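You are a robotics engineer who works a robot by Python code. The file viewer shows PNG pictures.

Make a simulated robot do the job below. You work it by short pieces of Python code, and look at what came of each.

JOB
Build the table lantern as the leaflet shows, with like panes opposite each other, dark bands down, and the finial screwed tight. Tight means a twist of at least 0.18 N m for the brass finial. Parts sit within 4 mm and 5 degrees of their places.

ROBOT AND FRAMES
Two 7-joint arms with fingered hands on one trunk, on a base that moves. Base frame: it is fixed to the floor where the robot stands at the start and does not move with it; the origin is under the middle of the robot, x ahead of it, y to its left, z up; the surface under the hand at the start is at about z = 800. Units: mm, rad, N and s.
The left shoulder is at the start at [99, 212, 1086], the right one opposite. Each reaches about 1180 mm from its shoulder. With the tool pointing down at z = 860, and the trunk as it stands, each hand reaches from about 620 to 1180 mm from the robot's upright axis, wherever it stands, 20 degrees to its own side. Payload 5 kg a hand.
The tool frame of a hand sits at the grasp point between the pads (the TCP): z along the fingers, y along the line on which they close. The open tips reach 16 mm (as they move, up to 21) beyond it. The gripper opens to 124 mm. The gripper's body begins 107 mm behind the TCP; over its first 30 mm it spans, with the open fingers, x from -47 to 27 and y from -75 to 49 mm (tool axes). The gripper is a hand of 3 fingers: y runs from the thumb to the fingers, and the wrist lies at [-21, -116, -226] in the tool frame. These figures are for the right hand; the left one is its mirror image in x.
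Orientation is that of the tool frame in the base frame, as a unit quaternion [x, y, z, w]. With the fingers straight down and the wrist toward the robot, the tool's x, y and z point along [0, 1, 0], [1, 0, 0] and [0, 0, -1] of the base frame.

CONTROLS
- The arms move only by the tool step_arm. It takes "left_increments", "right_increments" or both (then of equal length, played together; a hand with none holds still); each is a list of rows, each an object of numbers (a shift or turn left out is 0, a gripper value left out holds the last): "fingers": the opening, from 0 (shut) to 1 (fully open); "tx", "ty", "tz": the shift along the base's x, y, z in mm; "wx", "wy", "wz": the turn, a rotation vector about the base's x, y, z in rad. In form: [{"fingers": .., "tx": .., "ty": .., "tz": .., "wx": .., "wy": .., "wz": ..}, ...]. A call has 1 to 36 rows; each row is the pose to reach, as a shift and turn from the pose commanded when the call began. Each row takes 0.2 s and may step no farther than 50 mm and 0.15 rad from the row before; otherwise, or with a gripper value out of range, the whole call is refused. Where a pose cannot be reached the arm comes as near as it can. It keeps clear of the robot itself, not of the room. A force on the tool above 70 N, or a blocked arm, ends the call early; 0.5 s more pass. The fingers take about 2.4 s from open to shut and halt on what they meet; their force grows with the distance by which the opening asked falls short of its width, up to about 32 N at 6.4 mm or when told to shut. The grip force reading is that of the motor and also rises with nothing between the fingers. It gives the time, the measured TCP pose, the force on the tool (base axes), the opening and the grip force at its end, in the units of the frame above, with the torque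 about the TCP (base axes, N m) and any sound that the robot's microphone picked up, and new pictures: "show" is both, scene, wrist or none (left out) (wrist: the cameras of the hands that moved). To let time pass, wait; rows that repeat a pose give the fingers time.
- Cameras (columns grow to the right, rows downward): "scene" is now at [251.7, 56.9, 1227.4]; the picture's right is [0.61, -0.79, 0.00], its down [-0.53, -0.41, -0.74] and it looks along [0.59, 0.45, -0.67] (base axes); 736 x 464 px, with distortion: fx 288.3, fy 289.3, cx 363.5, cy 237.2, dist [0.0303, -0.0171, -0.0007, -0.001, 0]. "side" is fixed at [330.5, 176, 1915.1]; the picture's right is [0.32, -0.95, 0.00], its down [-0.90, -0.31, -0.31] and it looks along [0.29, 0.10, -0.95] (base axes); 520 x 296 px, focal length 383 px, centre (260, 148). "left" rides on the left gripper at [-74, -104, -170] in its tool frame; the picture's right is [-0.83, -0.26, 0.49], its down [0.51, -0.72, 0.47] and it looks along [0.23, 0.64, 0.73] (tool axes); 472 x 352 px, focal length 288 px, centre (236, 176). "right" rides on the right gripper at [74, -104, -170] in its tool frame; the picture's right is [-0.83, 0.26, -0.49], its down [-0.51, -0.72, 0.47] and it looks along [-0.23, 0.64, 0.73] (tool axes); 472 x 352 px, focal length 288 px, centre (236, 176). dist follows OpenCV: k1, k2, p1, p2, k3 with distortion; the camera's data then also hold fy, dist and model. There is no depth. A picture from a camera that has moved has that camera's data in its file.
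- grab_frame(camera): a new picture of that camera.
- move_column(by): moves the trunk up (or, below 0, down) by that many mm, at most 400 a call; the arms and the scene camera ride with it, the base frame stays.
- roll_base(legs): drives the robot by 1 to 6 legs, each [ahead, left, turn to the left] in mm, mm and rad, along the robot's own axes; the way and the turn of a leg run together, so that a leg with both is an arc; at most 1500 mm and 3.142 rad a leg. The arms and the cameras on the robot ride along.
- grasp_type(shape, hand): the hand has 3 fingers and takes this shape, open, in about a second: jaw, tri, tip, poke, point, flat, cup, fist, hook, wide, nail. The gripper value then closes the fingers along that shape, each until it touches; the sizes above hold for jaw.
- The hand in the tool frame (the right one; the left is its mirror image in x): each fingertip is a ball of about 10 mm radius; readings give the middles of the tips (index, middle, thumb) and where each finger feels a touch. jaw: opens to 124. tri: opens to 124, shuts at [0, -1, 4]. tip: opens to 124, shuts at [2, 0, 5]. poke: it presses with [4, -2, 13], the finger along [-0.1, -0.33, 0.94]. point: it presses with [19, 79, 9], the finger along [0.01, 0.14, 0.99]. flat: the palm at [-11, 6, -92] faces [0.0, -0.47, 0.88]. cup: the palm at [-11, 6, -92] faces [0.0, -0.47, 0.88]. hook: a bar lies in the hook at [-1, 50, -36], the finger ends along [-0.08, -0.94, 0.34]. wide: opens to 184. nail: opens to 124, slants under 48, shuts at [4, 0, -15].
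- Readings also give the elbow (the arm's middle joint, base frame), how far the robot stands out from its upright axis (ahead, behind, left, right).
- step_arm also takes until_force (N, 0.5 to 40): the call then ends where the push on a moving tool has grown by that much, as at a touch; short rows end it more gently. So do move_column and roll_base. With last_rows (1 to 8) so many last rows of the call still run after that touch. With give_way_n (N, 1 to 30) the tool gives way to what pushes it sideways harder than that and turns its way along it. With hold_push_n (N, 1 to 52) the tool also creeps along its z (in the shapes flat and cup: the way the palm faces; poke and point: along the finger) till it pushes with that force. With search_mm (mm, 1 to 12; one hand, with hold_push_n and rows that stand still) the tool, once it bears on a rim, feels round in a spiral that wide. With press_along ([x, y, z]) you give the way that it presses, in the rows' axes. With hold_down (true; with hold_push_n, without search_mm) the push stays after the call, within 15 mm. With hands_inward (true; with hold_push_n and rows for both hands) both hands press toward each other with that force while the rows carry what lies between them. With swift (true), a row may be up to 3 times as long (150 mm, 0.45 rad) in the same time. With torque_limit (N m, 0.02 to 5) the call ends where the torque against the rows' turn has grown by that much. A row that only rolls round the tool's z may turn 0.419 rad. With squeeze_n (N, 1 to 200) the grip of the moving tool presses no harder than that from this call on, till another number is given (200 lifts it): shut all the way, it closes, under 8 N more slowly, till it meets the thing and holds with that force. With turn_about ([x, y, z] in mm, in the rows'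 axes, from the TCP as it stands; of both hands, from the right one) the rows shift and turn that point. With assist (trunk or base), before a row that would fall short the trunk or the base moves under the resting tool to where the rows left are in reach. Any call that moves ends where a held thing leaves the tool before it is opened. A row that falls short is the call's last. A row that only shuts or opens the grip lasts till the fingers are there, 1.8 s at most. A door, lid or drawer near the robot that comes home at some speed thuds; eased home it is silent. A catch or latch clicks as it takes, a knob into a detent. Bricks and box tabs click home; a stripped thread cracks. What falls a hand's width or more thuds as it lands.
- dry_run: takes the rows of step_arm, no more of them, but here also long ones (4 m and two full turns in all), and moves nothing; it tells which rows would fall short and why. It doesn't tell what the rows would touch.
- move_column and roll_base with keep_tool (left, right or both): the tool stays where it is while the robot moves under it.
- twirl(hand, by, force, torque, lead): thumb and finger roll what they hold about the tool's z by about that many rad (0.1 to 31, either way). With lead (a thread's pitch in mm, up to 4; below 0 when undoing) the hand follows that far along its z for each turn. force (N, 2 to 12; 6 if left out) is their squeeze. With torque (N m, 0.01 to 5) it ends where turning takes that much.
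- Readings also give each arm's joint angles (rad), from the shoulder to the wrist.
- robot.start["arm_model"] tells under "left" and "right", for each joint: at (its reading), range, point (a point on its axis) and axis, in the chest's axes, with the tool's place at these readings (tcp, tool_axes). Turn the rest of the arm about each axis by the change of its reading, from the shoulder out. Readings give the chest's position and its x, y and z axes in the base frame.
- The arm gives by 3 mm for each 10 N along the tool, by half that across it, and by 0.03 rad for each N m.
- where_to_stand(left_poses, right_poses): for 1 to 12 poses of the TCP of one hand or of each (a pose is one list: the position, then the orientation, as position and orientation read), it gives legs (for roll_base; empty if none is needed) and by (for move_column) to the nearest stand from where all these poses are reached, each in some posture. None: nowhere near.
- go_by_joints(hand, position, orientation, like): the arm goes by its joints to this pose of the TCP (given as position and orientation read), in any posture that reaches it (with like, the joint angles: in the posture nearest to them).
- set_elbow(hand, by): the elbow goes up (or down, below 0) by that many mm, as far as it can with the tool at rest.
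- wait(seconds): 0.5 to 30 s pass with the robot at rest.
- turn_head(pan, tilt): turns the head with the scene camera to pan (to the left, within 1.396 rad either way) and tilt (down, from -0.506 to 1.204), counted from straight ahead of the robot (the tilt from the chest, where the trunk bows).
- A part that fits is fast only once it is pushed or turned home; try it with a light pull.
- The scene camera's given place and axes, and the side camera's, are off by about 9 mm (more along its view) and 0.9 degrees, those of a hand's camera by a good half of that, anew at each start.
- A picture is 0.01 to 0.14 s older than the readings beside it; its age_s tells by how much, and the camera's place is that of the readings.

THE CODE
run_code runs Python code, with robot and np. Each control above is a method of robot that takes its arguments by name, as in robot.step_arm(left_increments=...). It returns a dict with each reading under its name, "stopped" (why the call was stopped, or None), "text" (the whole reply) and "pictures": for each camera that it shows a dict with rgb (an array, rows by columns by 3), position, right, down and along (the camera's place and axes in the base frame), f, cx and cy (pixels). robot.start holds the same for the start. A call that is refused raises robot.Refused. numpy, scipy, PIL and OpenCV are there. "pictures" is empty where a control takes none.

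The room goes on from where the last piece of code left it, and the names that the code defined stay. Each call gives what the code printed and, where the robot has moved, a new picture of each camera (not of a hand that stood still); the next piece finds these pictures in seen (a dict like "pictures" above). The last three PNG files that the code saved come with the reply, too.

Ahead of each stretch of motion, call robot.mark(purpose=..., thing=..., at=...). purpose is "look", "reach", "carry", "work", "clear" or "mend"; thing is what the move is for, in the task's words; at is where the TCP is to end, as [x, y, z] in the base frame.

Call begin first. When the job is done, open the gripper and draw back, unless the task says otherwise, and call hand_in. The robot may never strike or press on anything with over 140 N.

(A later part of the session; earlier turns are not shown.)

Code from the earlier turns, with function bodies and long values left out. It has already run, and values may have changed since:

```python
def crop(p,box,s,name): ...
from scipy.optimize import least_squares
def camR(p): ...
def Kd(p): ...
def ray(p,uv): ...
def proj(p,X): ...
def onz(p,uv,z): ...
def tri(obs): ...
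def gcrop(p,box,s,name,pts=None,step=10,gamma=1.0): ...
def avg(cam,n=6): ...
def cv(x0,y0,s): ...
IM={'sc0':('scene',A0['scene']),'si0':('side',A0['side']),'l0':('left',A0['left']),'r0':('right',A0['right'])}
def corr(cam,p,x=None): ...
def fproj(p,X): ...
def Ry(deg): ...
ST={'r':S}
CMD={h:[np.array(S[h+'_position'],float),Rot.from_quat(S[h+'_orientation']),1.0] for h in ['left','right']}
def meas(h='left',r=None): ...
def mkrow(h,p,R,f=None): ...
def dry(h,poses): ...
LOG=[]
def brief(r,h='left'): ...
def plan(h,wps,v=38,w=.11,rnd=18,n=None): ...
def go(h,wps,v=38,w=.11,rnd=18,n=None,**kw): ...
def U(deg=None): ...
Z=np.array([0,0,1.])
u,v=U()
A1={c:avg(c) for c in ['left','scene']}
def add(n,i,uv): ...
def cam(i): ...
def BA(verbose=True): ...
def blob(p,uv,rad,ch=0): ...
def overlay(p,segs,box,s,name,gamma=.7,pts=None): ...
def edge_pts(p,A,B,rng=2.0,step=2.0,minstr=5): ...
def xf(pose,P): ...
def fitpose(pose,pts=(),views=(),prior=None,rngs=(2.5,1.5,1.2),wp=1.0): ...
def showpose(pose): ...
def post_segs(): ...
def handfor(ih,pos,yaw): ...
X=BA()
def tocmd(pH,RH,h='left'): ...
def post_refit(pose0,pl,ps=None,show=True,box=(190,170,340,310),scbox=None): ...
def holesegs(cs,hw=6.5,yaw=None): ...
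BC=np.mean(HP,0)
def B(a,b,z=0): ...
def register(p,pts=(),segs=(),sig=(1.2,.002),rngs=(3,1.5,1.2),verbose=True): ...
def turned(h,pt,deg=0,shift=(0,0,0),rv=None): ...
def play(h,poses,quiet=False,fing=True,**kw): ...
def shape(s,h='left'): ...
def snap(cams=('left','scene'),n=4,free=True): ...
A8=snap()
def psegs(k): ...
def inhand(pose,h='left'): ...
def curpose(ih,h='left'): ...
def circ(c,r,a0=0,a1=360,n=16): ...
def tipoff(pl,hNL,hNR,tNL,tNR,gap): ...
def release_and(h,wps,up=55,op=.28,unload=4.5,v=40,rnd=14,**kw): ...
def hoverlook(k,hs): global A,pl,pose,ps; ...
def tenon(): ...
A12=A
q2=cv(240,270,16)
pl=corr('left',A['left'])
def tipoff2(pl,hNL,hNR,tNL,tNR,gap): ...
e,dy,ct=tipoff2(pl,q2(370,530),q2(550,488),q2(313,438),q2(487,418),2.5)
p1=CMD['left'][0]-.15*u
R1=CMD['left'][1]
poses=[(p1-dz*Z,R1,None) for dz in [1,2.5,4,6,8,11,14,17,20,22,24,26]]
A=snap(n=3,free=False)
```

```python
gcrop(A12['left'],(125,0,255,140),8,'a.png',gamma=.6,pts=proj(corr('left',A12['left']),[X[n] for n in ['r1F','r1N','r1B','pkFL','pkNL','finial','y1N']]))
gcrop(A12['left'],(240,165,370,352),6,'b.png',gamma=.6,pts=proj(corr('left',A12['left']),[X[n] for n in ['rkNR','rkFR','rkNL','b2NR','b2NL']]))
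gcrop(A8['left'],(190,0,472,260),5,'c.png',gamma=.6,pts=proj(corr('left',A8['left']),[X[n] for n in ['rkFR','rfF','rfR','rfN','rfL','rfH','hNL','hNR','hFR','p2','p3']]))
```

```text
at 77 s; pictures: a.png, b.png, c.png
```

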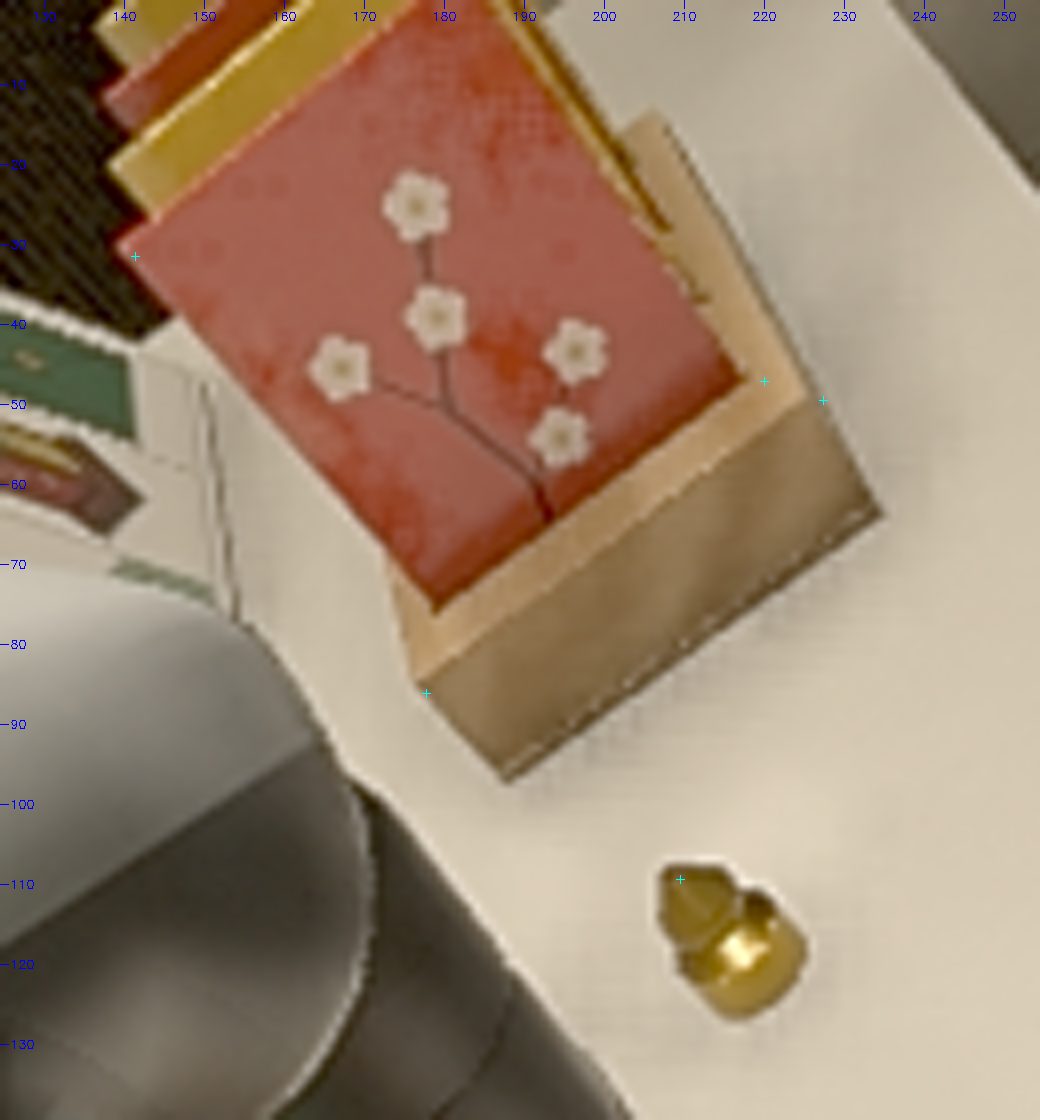

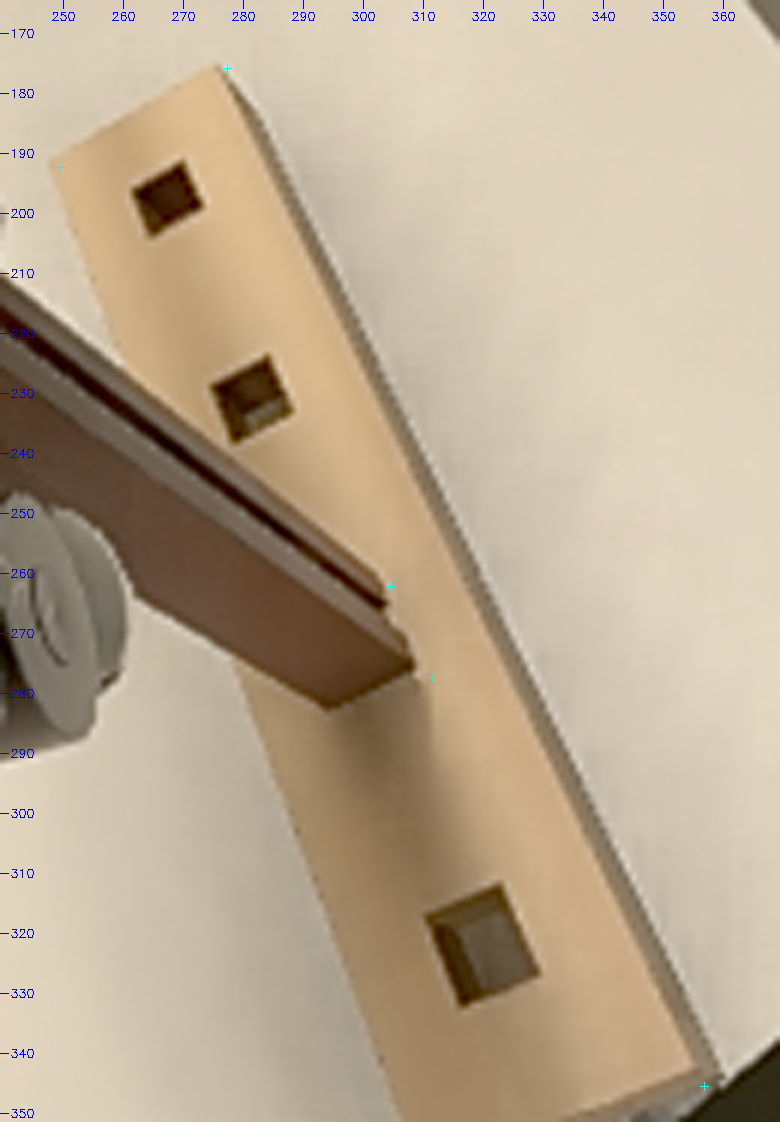

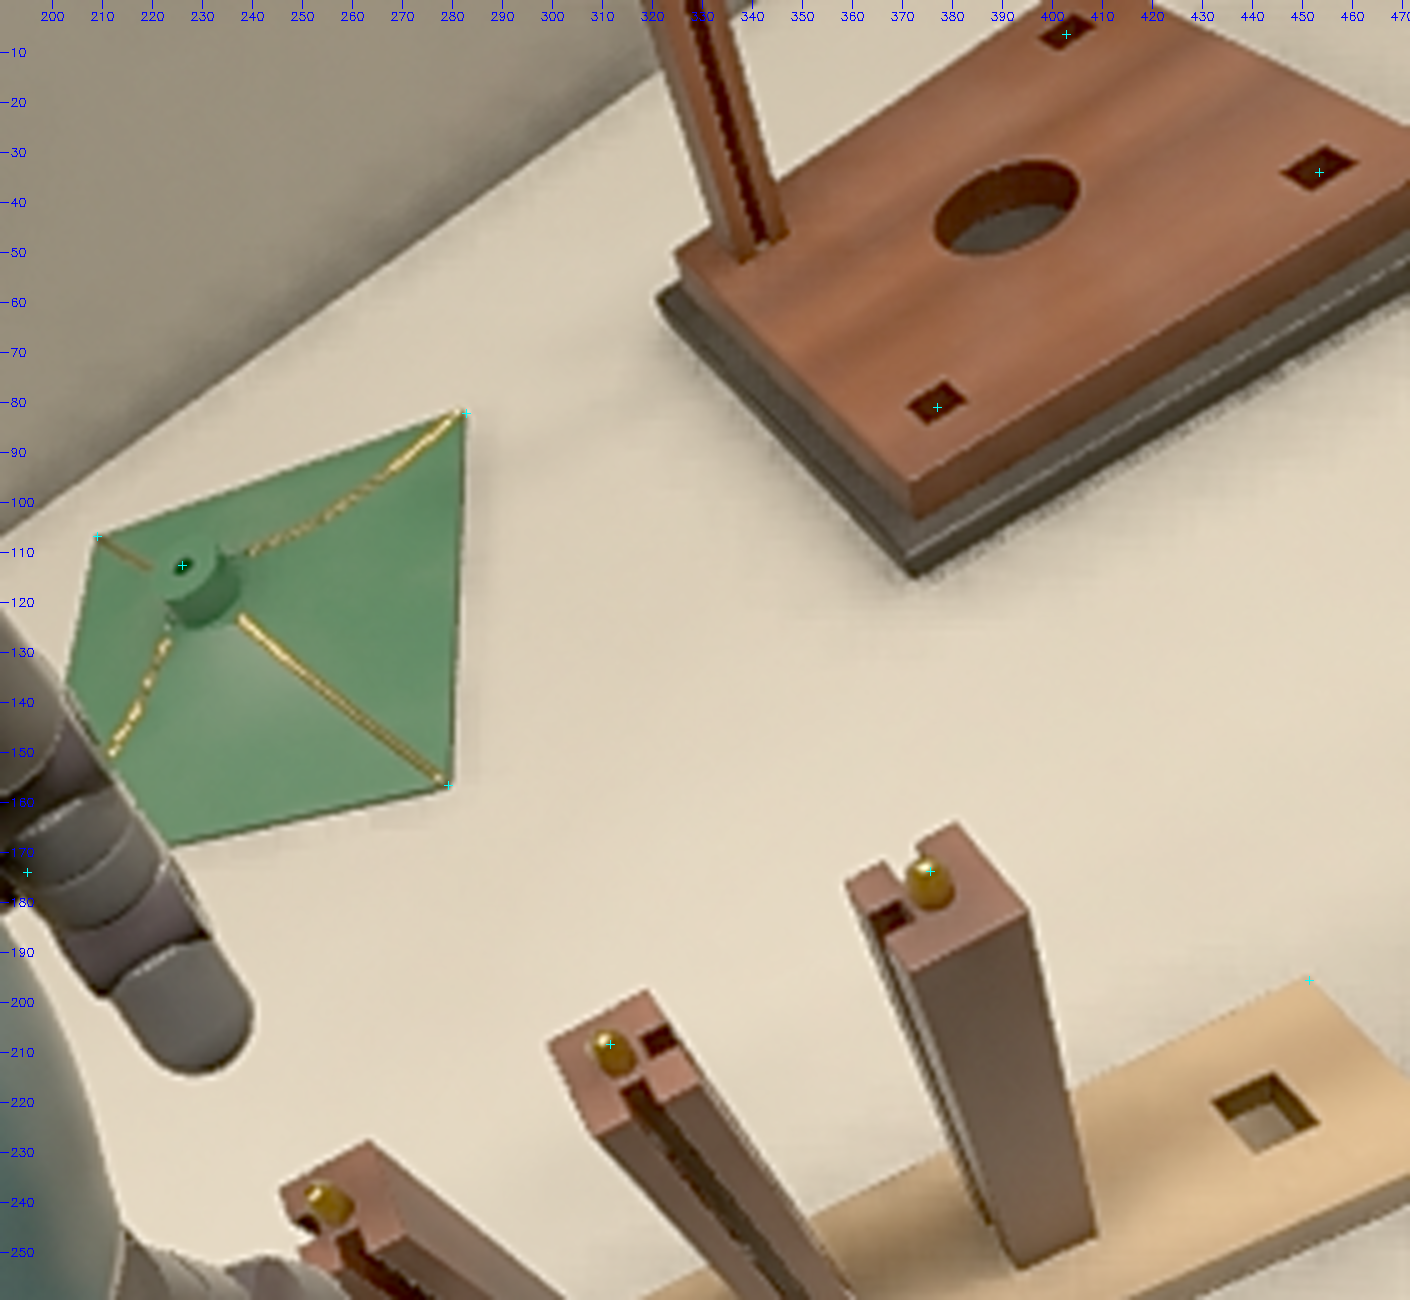

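```python
IM['l12']=('left',A12['left']); IM['l8']=('left',A8['left'])
qa=cv(125,0,8);qb=cv(240,165,6);qc=cv(190,0,5)
for nm,uv in dict(r1F=qa(115,243),y1F=qa(108,163),r2F=qa(101,98),r1B=qa(747,379),pkNL=qa(808,394),pkFL=qa(416,684),finial=qa(666,868),rkNR=qb(218,64),rkFR=qb(48,161),rkNL=qb(703,1070),b2NL=qb(416,668)).items(): add(nm,'l12',uv)
for nm,uv in dict(rfF=qc(96,536),rfR=qc(466,409),rfN=qc(451,788),rfH=qc(183,566),hNL=qc(937,402),hNR=qc(1319,168),hFR=qc(1066,31),hC=qc(1007,208),cNL=qc(912,482),cFL=qc(674,252),rkFR=qc(1307,977)).items(): add(nm,'l8',uv)
q=cv(190,170,6)
for nm,uv in dict(b2NL=q(968,623),b2NR=q(1055,585),b3NL=q(1222,506),b1NR=q(812,697),rkNL=q(686,837)).items(): add(nm,'l8',uv)
X=BA()
for n in ['hFL','hFR','hNL','hNR','candle','finial','r1F','r1N','y1F','y1N','r2F','r2N','y2F','y2N','r1B','pkFL','rfF','rfR','rfN','rfL','rfH','tpNR','tphNR']: print(n,X[n])
pl1=cam('l1'); zt=X['candle'][2]
print([onz(pl1,(x/3-.5,y/3-.5),zt) for x,y in [(1268,322),(1389,308)]])
gcrop(A1['left'],(400,75,472,200),8,'a.png',gamma=.7,pts=proj(pl1,[X['candle'],X['finial']]))
```

```text
scene [1.32 4.78 1.96] [ 0.47 -0.13 -0.28]
side [-0.2  -6.58 -0.75] [-0.2   0.07 -0.08]
left [-0.21  4.16  6.3 ] [0.14 0.33 0.04]
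right [ 4.97 -3.09 -3.78] [ 0.04 -0.47  0.29]
{'sc0': [-0.0, 0.0, -0.0, -0.2, 0.0, -0.0], 'si0': [-0.0, -0.1, -0.0, -0.0, 0.0, -0.0], 'l0': [0.1, 0.1, 0.1, 0.3, -0.2, 0.4], 'r0': [0.1, -0.1, -0.0, 0.0, -0.3, 0.2], 'l1': [-0.3, 0.1, -0.5, 0.1, 0.9, 0.4], 'l2': [-0.1, -0.5, -0.0, -1.9, 0.2, 0.3], 'l4': [0.1, 0.2, -0.0, 0.3, -0.1, -0.1], 'sc4': [0.0, 0.0, 0.0, 0.3, -0.0, -0.0], 'l12': [0.3, 0.2, 0.3, 0.4, -1.0, -0.3], 'l8': [0.0, -0.0, 0.1, 0.4, 0.4, -0.7]}
rms 0.28651311957659475 {('pkNL', 'si0'): array([ 0.78, -0.56])}
hFL [834.9  496.   833.46]
hFR [869.51 391.48 833.21]
hNL [730.42 461.83 833.65]
hNR [764.39 357.31 833.47]
candle [675.79 263.35 874.36]
finial [607.18 254.98 838.18]
r1F [691.06 118.03 952.92]
r1N [596.99  86.31 952.63]
y1F [707.09  70.33 952.64]
y1N [612.12  39.19 952.58]
r2F [721.83  26.4  952.43]
r2N [626.68  -4.98 952.43]
y2F [738.07 -24.91 952.89]
y2N [643.11 -55.54 952.78]
r1B [594.91  88.6  839.34]
pkFL [693.89 147.07 839.29]
rfF [869.32 790.47 803.34]
rfR [848.82 611.73 803.41]
rfN [672.17 630.99 803.22]
rfL [691.92 808.67 803.43]
rfH [770.8  710.99 850.77]
tpNR [367.92 643.38 809.68]
tphNR [378.05 662.77 812.48]
[array([681.59, 281.41, 874.36]), array([670.74, 245.81, 874.36])]
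at 77 s; pictures: a.png
```

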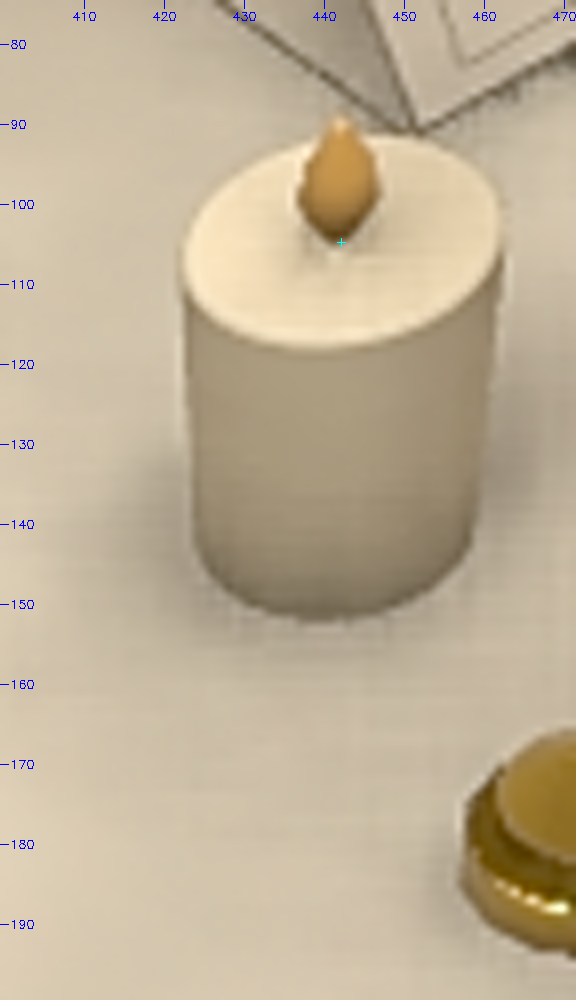

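```python
HP=[X[n] for n in ['hFL','hFR','hNL','hNR']]; BC=np.mean(HP,0); HS=[B(55,55),B(55,-55),B(-55,55),B(-55,-55)]
def play2(pL,pR,fL=True,fR=False,**kw):
    r=robot.step_arm(left_increments=[mkrow('left',p,R,f if fL else None) for p,R,f in pL],right_increments=[mkrow('right',p,R,f if fR else None) for p,R,f in pR],**kw); ST['r']=r; LOG.append(r)
    for h,ps_,ff in (('left',pL,fL),('right',pR,fR)):
        if r['stopped']: CMD[h][0],CMD[h][1]=meas(h,r)
        else: CMD[h][0],CMD[h][1]=np.array(ps_[-1][0],float),ps_[-1][1]
        if ff: CMD[h][2]=ps_[-1][2]
        brief(r,h)
    return r
robot.mark(purpose='clear',thing='fourth post',at=[727,457,1035])
p,R=CMD['left'][0],CMD['left'][1]
play('left',[(p,R,.28)],quiet=True)
pL=plan('left',[(p+66*Z,R,.28)],v=20,n=7)
pR=plan('right',[(np.array([700,-120,1070.]),Ry(0))],v=40,n=7)
r=play2(pL,pR)
r=shape('jaw')
CA=X['candle'].copy(); tgt=CA-2*v+60*Z
robot.mark(purpose='reach',thing='candle',at=(CA-2*v-3*Z).tolist())
pL=plan('left',[(np.array([690,350,1040.]),Ry(20),.8),(tgt+65*Z,Ry(18),.55),(tgt,Ry(18),.52)],v=30,rnd=12)
pR=plan('right',[(np.array([620,-320,1060.]),Ry(0))],n=len(pL))
r=play2(pL,pR)
A=snap(); pl=corr('left',A['left'])
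overlay(pl,circ(CA,18)+circ(CA-71.5*Z,18),(190,180,360,330),7,'a.png',gamma=.9)
```

```text
t=80.6 stop=None left p=[ 726.1  457.2 1033.6] yaw=30.6 z_axis=[0.177, -0.241, -0.954] F=[0.7, -0.9, 0.3] T=[0.01, -0.02, -0.03] open=34.0 grip=0.0
    left_fingertips: [[-1.7, 26.7, 5.1], [13.5, -3.7, -56.8], [0.3, -27.7, 2.8]]
    left joints allow a turn about the tool's z of: [3.84, -2.443]
    right joints allow a turn about the tool's z of: [2.094, -3.84]
t=80.6 stop=None right p=[ 696.7 -118.9 1071. ] yaw=-0.0 z_axis=[0.001, 0.001, -1.0] F=[-0.3, -0.2, -0.8] T=[0.02, 0.04, -0.04] open=123.8 grip=0.1
    right_fingertips: [[9.4, 70.7, 4.4], [-15.4, 72.4, 4.7], [0.7, -71.7, 2.0]]
    left joints allow a turn about the tool's z of: [3.84, -2.443]
    right joints allow a turn about the tool's z of: [2.094, -3.84]
t=81.5 stop=None left p=[ 726.1  457.1 1033.4] yaw=30.6 z_axis=[0.177, -0.241, -0.954] F=[0.2, 0.6, -0.2] T=[0.05, -0.02, 0.0] open=114.6 grip=0.1
    left_fingertips: [[-7.7, 68.1, 5.2], [15.6, 62.6, 5.4], [0.0, -70.6, 2.8]]
t=84.4 stop=None left p=[675.3 262.3 934. ] yaw=18.0 z_axis=[0.004, 0.002, -1.0] F=[-0.1, 0.4, -0.3] T=[0.01, -0.04, -0.02] open=65.0 grip=0.0
    left_fingertips: [[-7.2, 41.6, 5.3], [15.4, 42.3, 5.6], [0.0, -43.9, 4.1]]
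    left joints allow a turn about the tool's z of: [4.189, -1.745]
    right joints allow a turn about the tool's z of: [1.396, -3.142]
t=84.4 stop=None right p=[ 619.5 -318.5 1059.8] yaw=0.0 z_axis=[0.001, -0.001, -1.0] F=[0.5, -1.0, -0.7] T=[-0.01, -0.01, 0.03] open=123.8 grip=0.1
    right_fingertips: [[9.4, 70.7, 4.4], [-15.4, 72.4, 4.7], [0.7, -71.7, 2.0]]
    left joints allow a turn about the tool's z of: [4.189, -1.745]
    right joints allow a turn about the tool's z of: [1.396, -3.142]
at 84 s; pictures: scene, right, left, side, a.png
```

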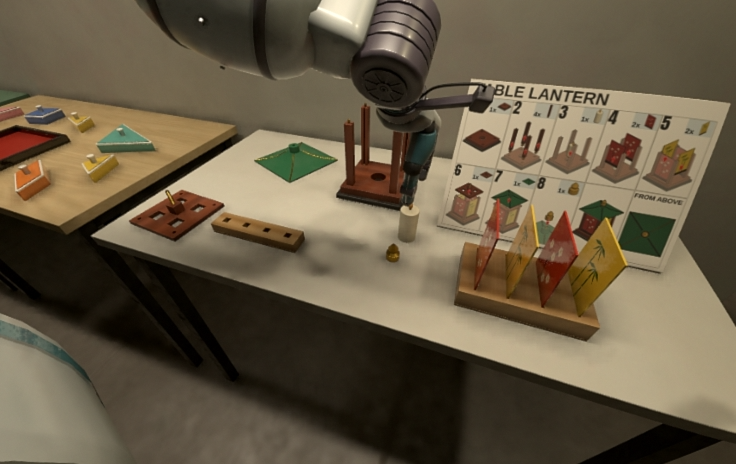

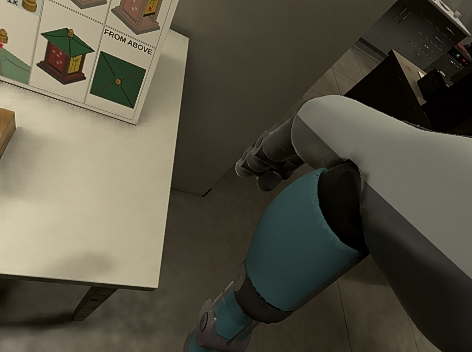

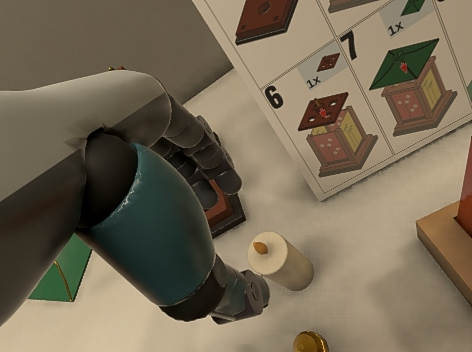

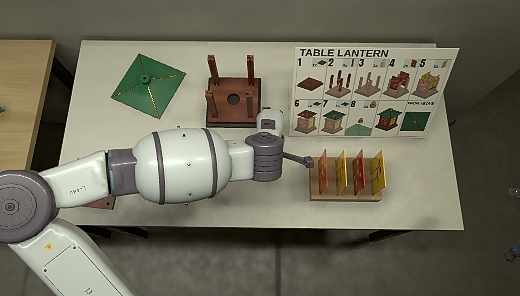

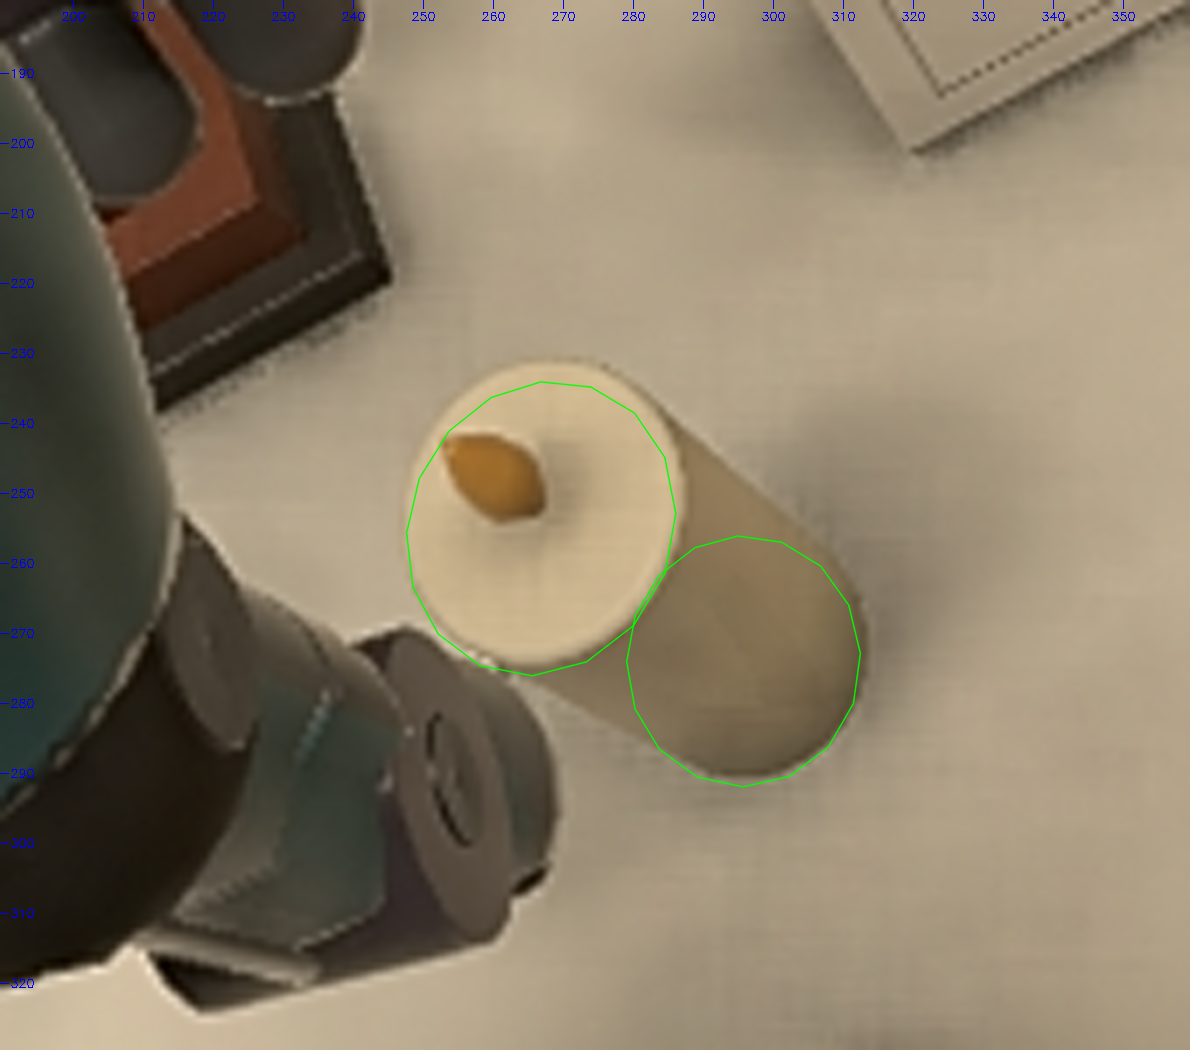

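```python
crop(A['scene'],(435,70,736,280),4.5,'a.png'); crop(avg('right'),(0,0,180,140),6,'b.png')
CA=CA+1.7*u-.7*v
tgt=CA-2*v+2*u-3.5*Z
r=go('left',[(tgt,Ry(18),.44)],v=22,quiet=True)
r=play('left',[(tgt,Ry(18),0.0)],squeeze_n=10)
A=snap(n=2); gcrop(A['left'],(170,160,340,320),6,'c.png',gamma=.8)
```

```text
t=87.2 stop=None left p=[678.7 263.2 870. ] yaw=18.0 z_axis=[0.002, 0.003, -1.0] F=[-0.8, -0.1, 0.1] T=[0.01, -0.01, 0.01] open=29.9 grip=6.9
    left_mean force: [-0.04, 0.14, -0.06]
    left_fingertips: [[-8.5, 22.9, 5.1], [14.8, 19.6, 5.3], [-0.2, -31.4, 3.2]]
    left_touch: [[-7.7, 14.0, 5.3], [9.5, 13.3, 5.1], [0.1, -22.2, 3.7]]
    right_mean force: [0.06, -0.11, 0.02]
    left joints allow a turn about the tool's z of: [4.189, -1.571]
at 87 s; pictures: scene, left, side, a.png, b.png, c.png
```

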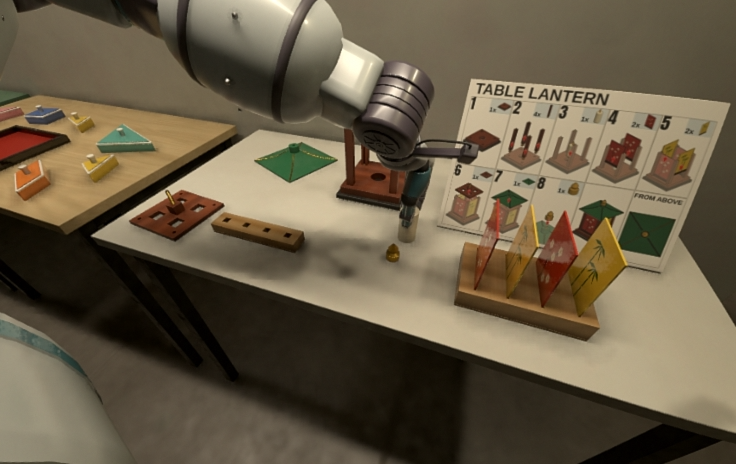

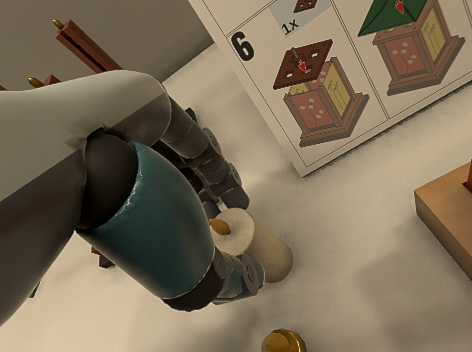

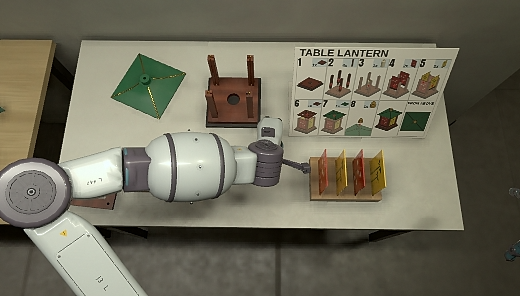

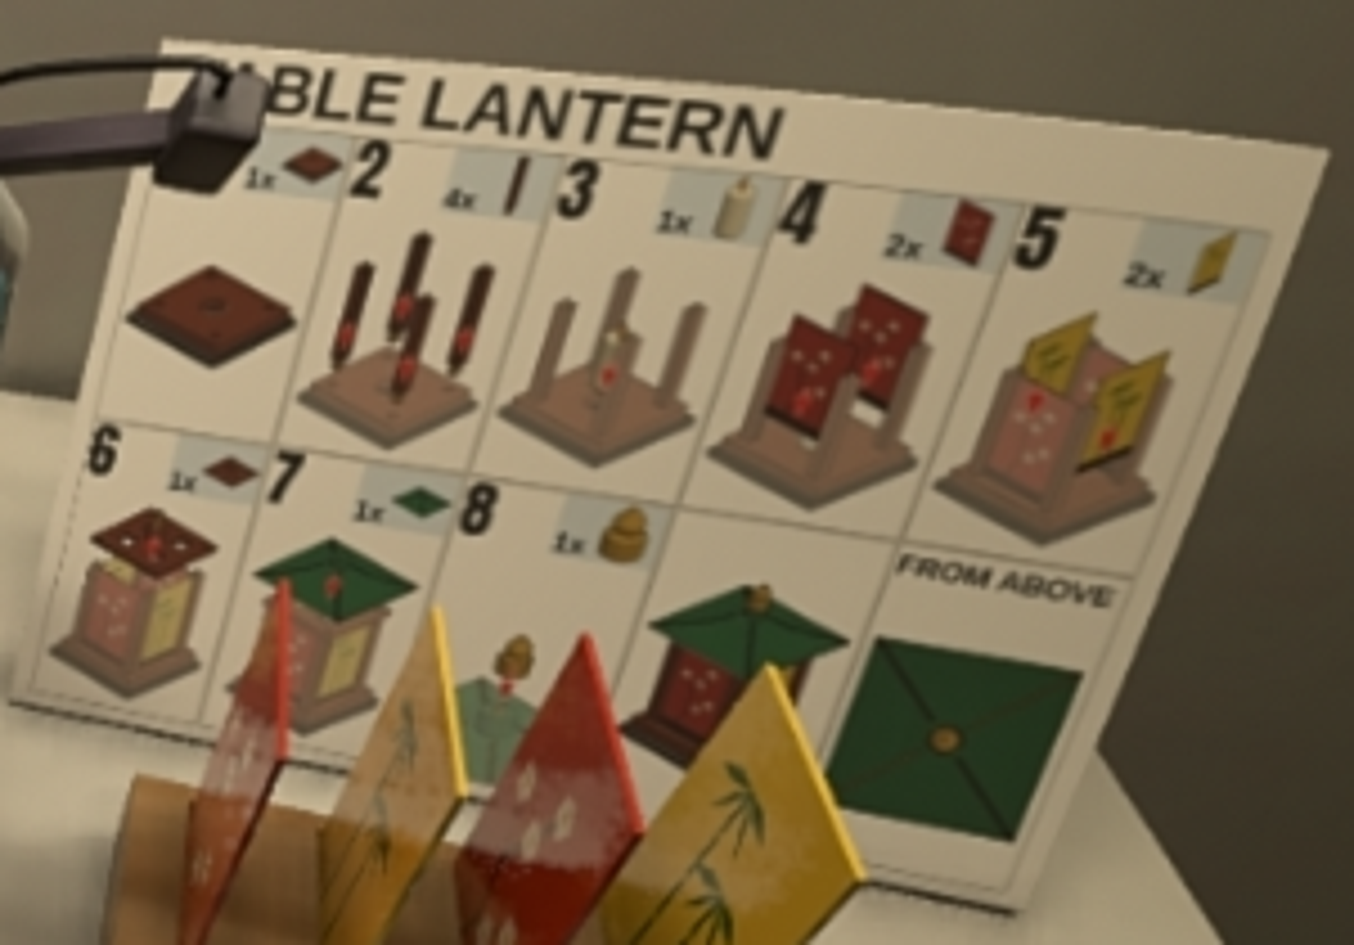

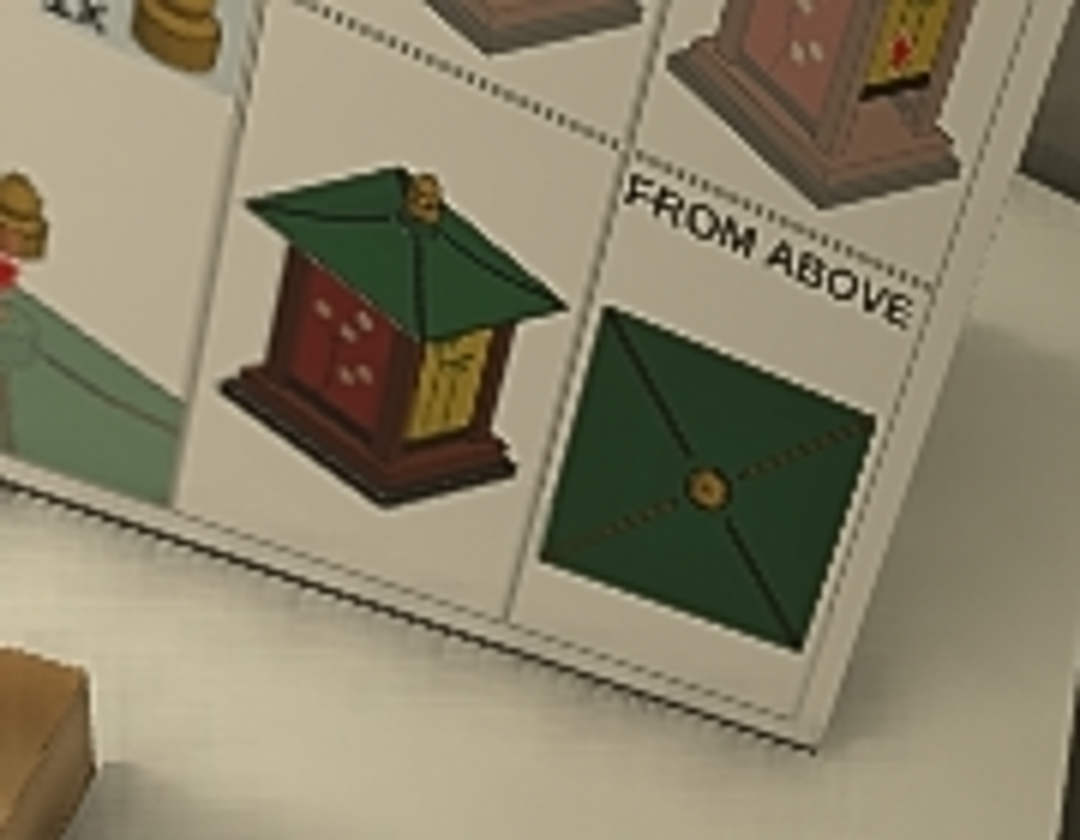

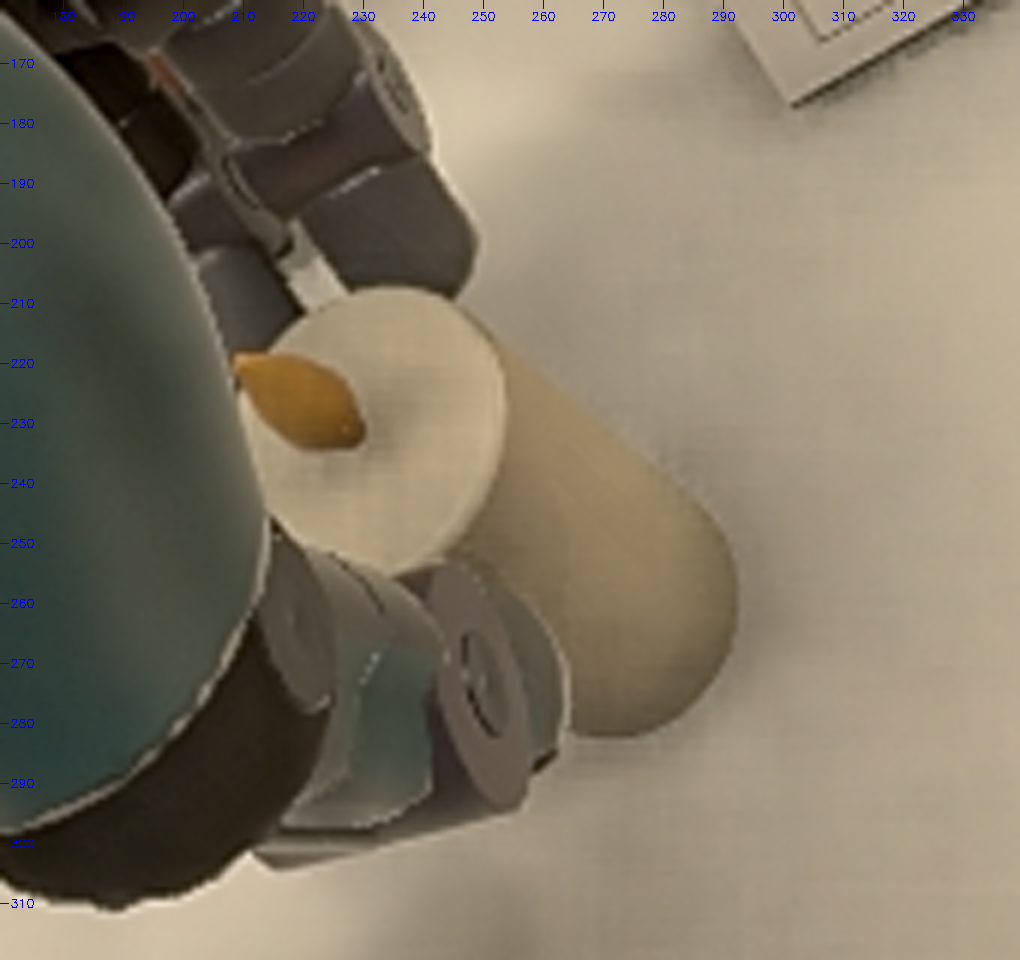

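```python
IH=inhand(np.r_[CA-71.5*Z,0,0,np.radians(18)]); print(IH[0])
pH,RH=handfor(IH,B(0,0,8),18)
robot.mark(purpose='carry',thing='candle',at=(pH-28*Z).tolist())
p=CMD['left'][0]; d=pH-B(0,0,0); d[2]=0
pl_=plan('left',[(p+45*Z,),(B(-125,-15,190)+d,),(B(-60,0,196)+d,),(B(0,0,192)+d,),(pH,)],v=32,rnd=11)
print(np.array([[(a-BC)@u,(a-BC)@v,a[2]] for a,_,_ in pl_]).round().T)
r=play('left',pl_,fing=False)
A=snap(); pl=corr('left',A['left']); ps=corr('scene',A['scene']); pose=curpose(IH)
sg=circ(pose[:3],18.2)+circ(pose[:3]+71.5*Z,18.2)+circ(BC,19.5)
overlay(pl,sg,(190,180,340,320),7,'a.png',gamma=.7); gcrop(A['left'],(230,215,320,305),11,'b.png',gamma=.7); overlay(ps,sg,(335,100,425,205),8,'c.png',gamma=.6)
```

```text
[ 2. -2. 68.]
[[-165. -164. -159. -150. -142. -133. -123.  -98.  -67.  -36.   -6.    2.    2.    2.    2.    2.]
 [-120. -119. -105.  -84.  -63.  -42.  -22.  -11.   -4.   -2.   -2.   -2.   -2.   -2.   -2.   -2.]
 [ 881.  905.  931.  953.  975.  997. 1018. 1026. 1028. 1028. 1024. 1000.  968.  936.  917.  909.]]
t=90.9 stop=None left p=[799.8 427.1 908.8] yaw=18.0 z_axis=[0.002, 0.003, -1.0] F=[0.3, -0.2, -0.5] T=[0.01, 0.02, 0.01] open=29.6 grip=7.2
    left_fingertips: [[-8.5, 21.9, 5.1], [15.8, 20.3, 3.4], [-0.6, -28.6, 3.6]]
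    left_touch: [[-5.4, 15.2, 4.6], [10.8, 14.3, 4.7], [-0.5, -20.7, 3.9]]
    left joints allow a turn about the tool's z of: [3.491, -2.269]
at 91 s; pictures: scene, left, side, a.png, b.png, c.png
```

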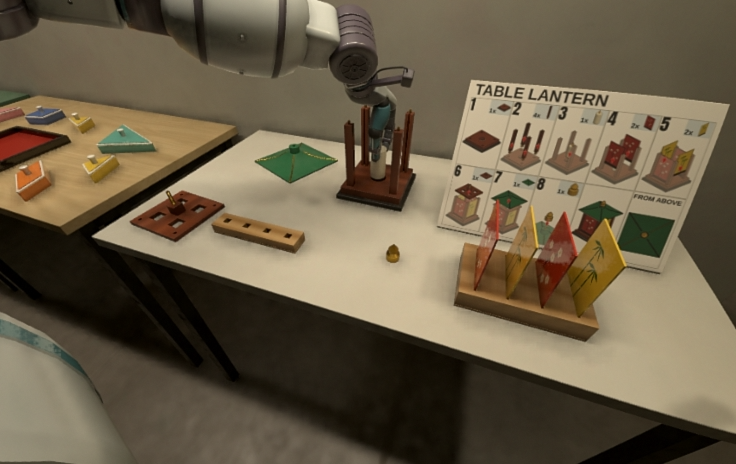

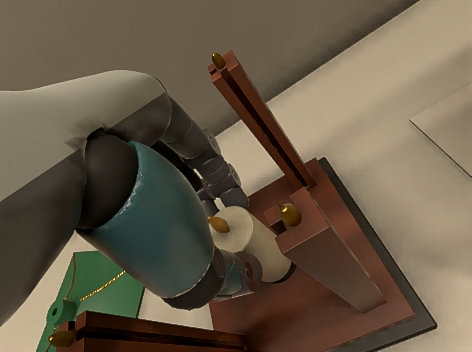

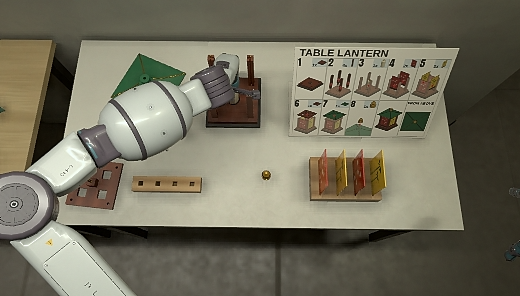

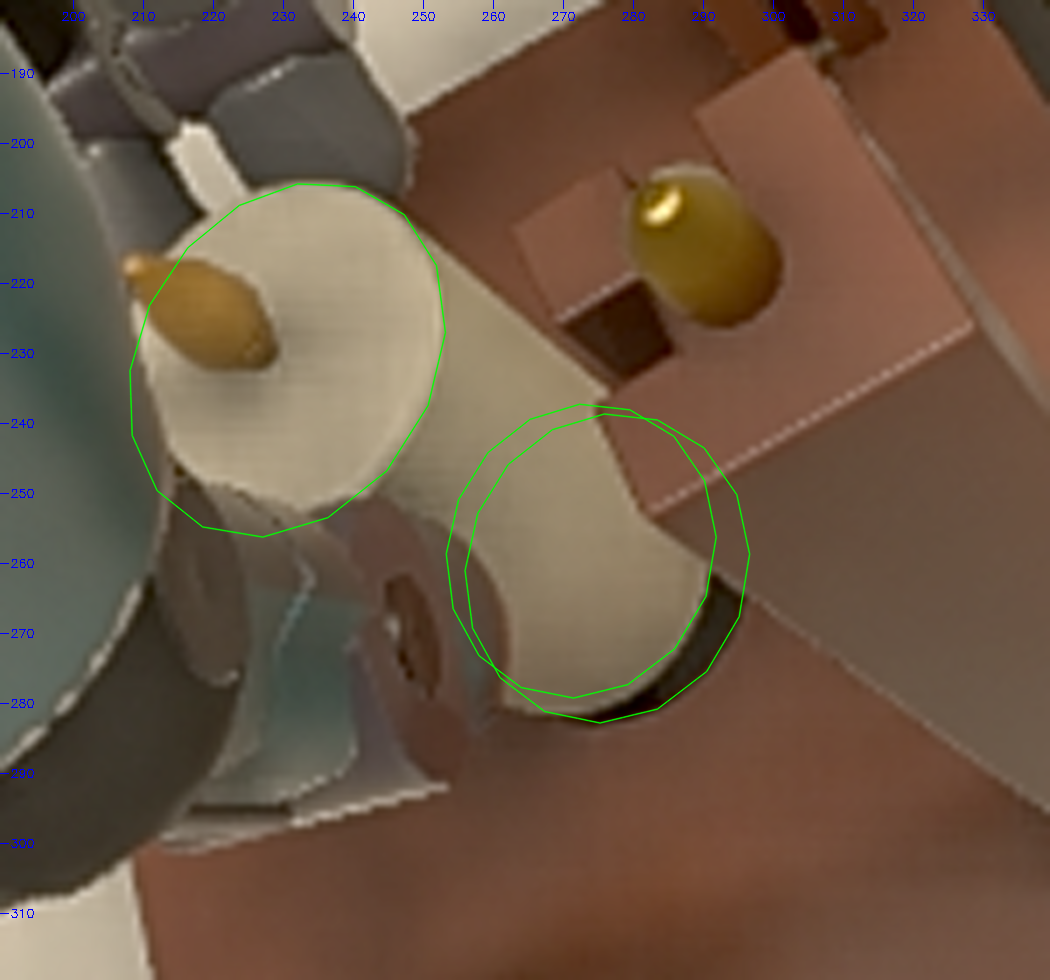

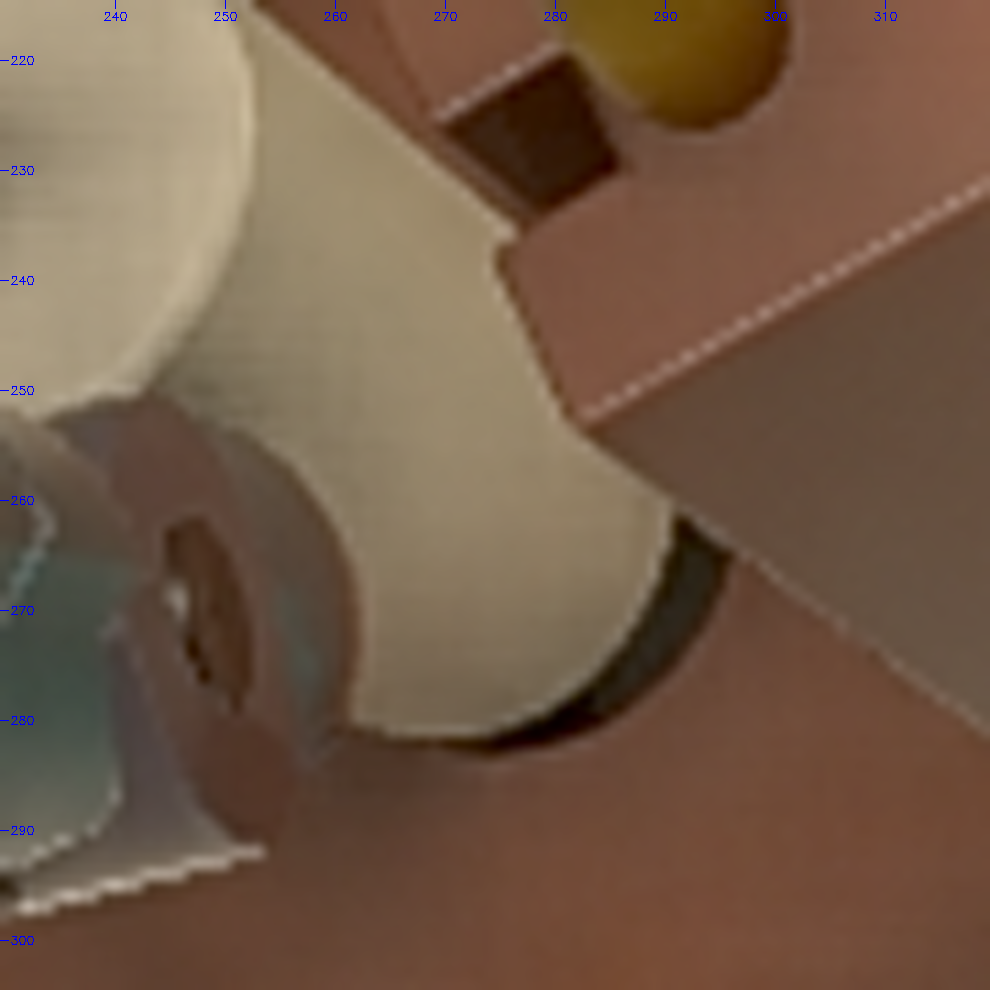

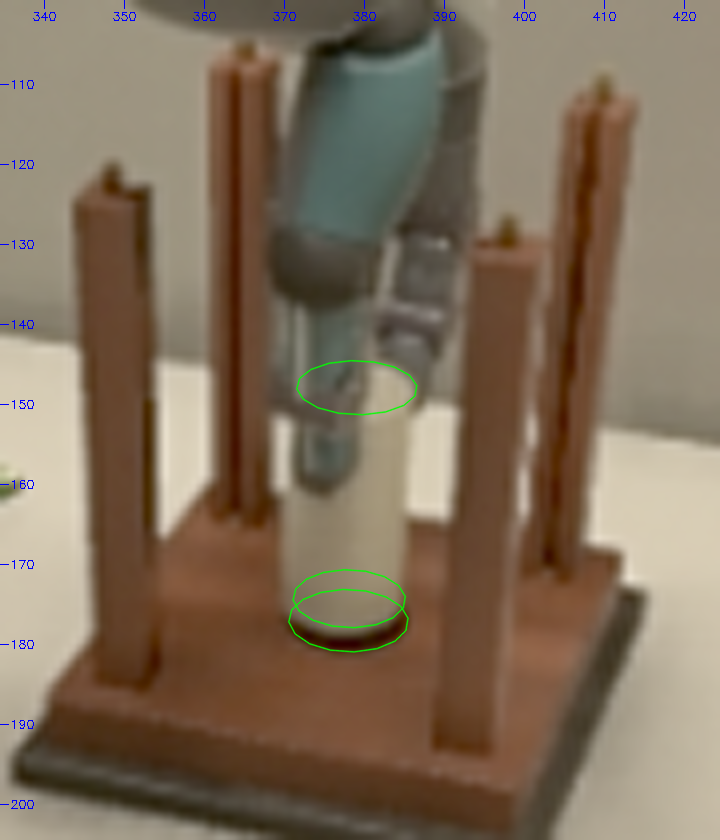

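```python
def fitcirc(p,uvs,z,r=None):
    P_=np.array([onz(p,w,z)[:2] for w in uvs]); c0=P_.mean(0)+12*(u+v)[:2]*.7
    s=least_squares(lambda x:np.linalg.norm(P_-x[:2],axis=1)-(r or x[2]),np.r_[c0,18]); return np.r_[s.x[:2],z],s.x[2],s.fun
q=cv(230,215,11)
c1,_,f1=fitcirc(pl,[q(*w) for w in [(674,520),(657,590),(612,663),(540,713),(450,737),(370,729)]],BC[2]+7,18.2)
c2,_,f2=fitcirc(pl,[q(*w) for w in [(730,560),(703,640),(640,706),(560,745),(490,757)]],BC[2],19.3)
e=(c1-c2)*[1,1,0]; print(e@u,e@v,f1,f2,c2-BC)
p1=CMD['left'][0]-e; R1=CMD['left'][1]
poses=[(p1-dz*Z,R1,None) for dz in [1,4,7,10,14,18,22,25,28,30,32]]
r=play('left',poses,fing=False,until_force=3); print(p1,CMD['left'][0])
A=snap(n=2,free=False); gcrop(A['left'],(200,195,320,305),8,'b.png',gamma=.7); gcrop(A['scene'],(335,100,425,205),7,'c.png',gamma=.6)
```

```text
-0.5926920335460183 1.8956869644818335 [ 0.05  0.13  0.12 -0.3  -0.23  0.38] [-0.16  0.28 -0.03 -0.2   0.11] [-0.64 -0.3   0.  ]
t=93.3 stop=stopped in row 10 (left hand): the force on the tool changed by as much as was asked; the commanded pose now lies on the row's line, as far along as the tool got left p=[803.8 426.  885.7] yaw=18.0 z_axis=[0.002, 0.003, -1.0] F=[0.2, 0.5, 0.6] T=[-0.04, -0.01, 0.0] open=28.5 grip=9.0
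    left_fingertips: [[-9.5, 22.2, 5.3], [16.4, 21.0, 3.6], [0.8, -29.1, 3.7]]
    left_touch: [[-7.5, 15.2, 5.4], [11.3, 13.7, 3.6], [0.4, -20.8, 4.3]]
    left joints allow a turn about the tool's z of: [3.491, -2.269]
    stopped in row 10 (left hand): the force on the tool changed by as much as was asked; the commanded pose now lies on the row's line, as far along as the tool got
[803.47 423.75 909.45] [803.47 423.75 885.65]
at 93 s; pictures: scene, left, side, b.png, c.png
```

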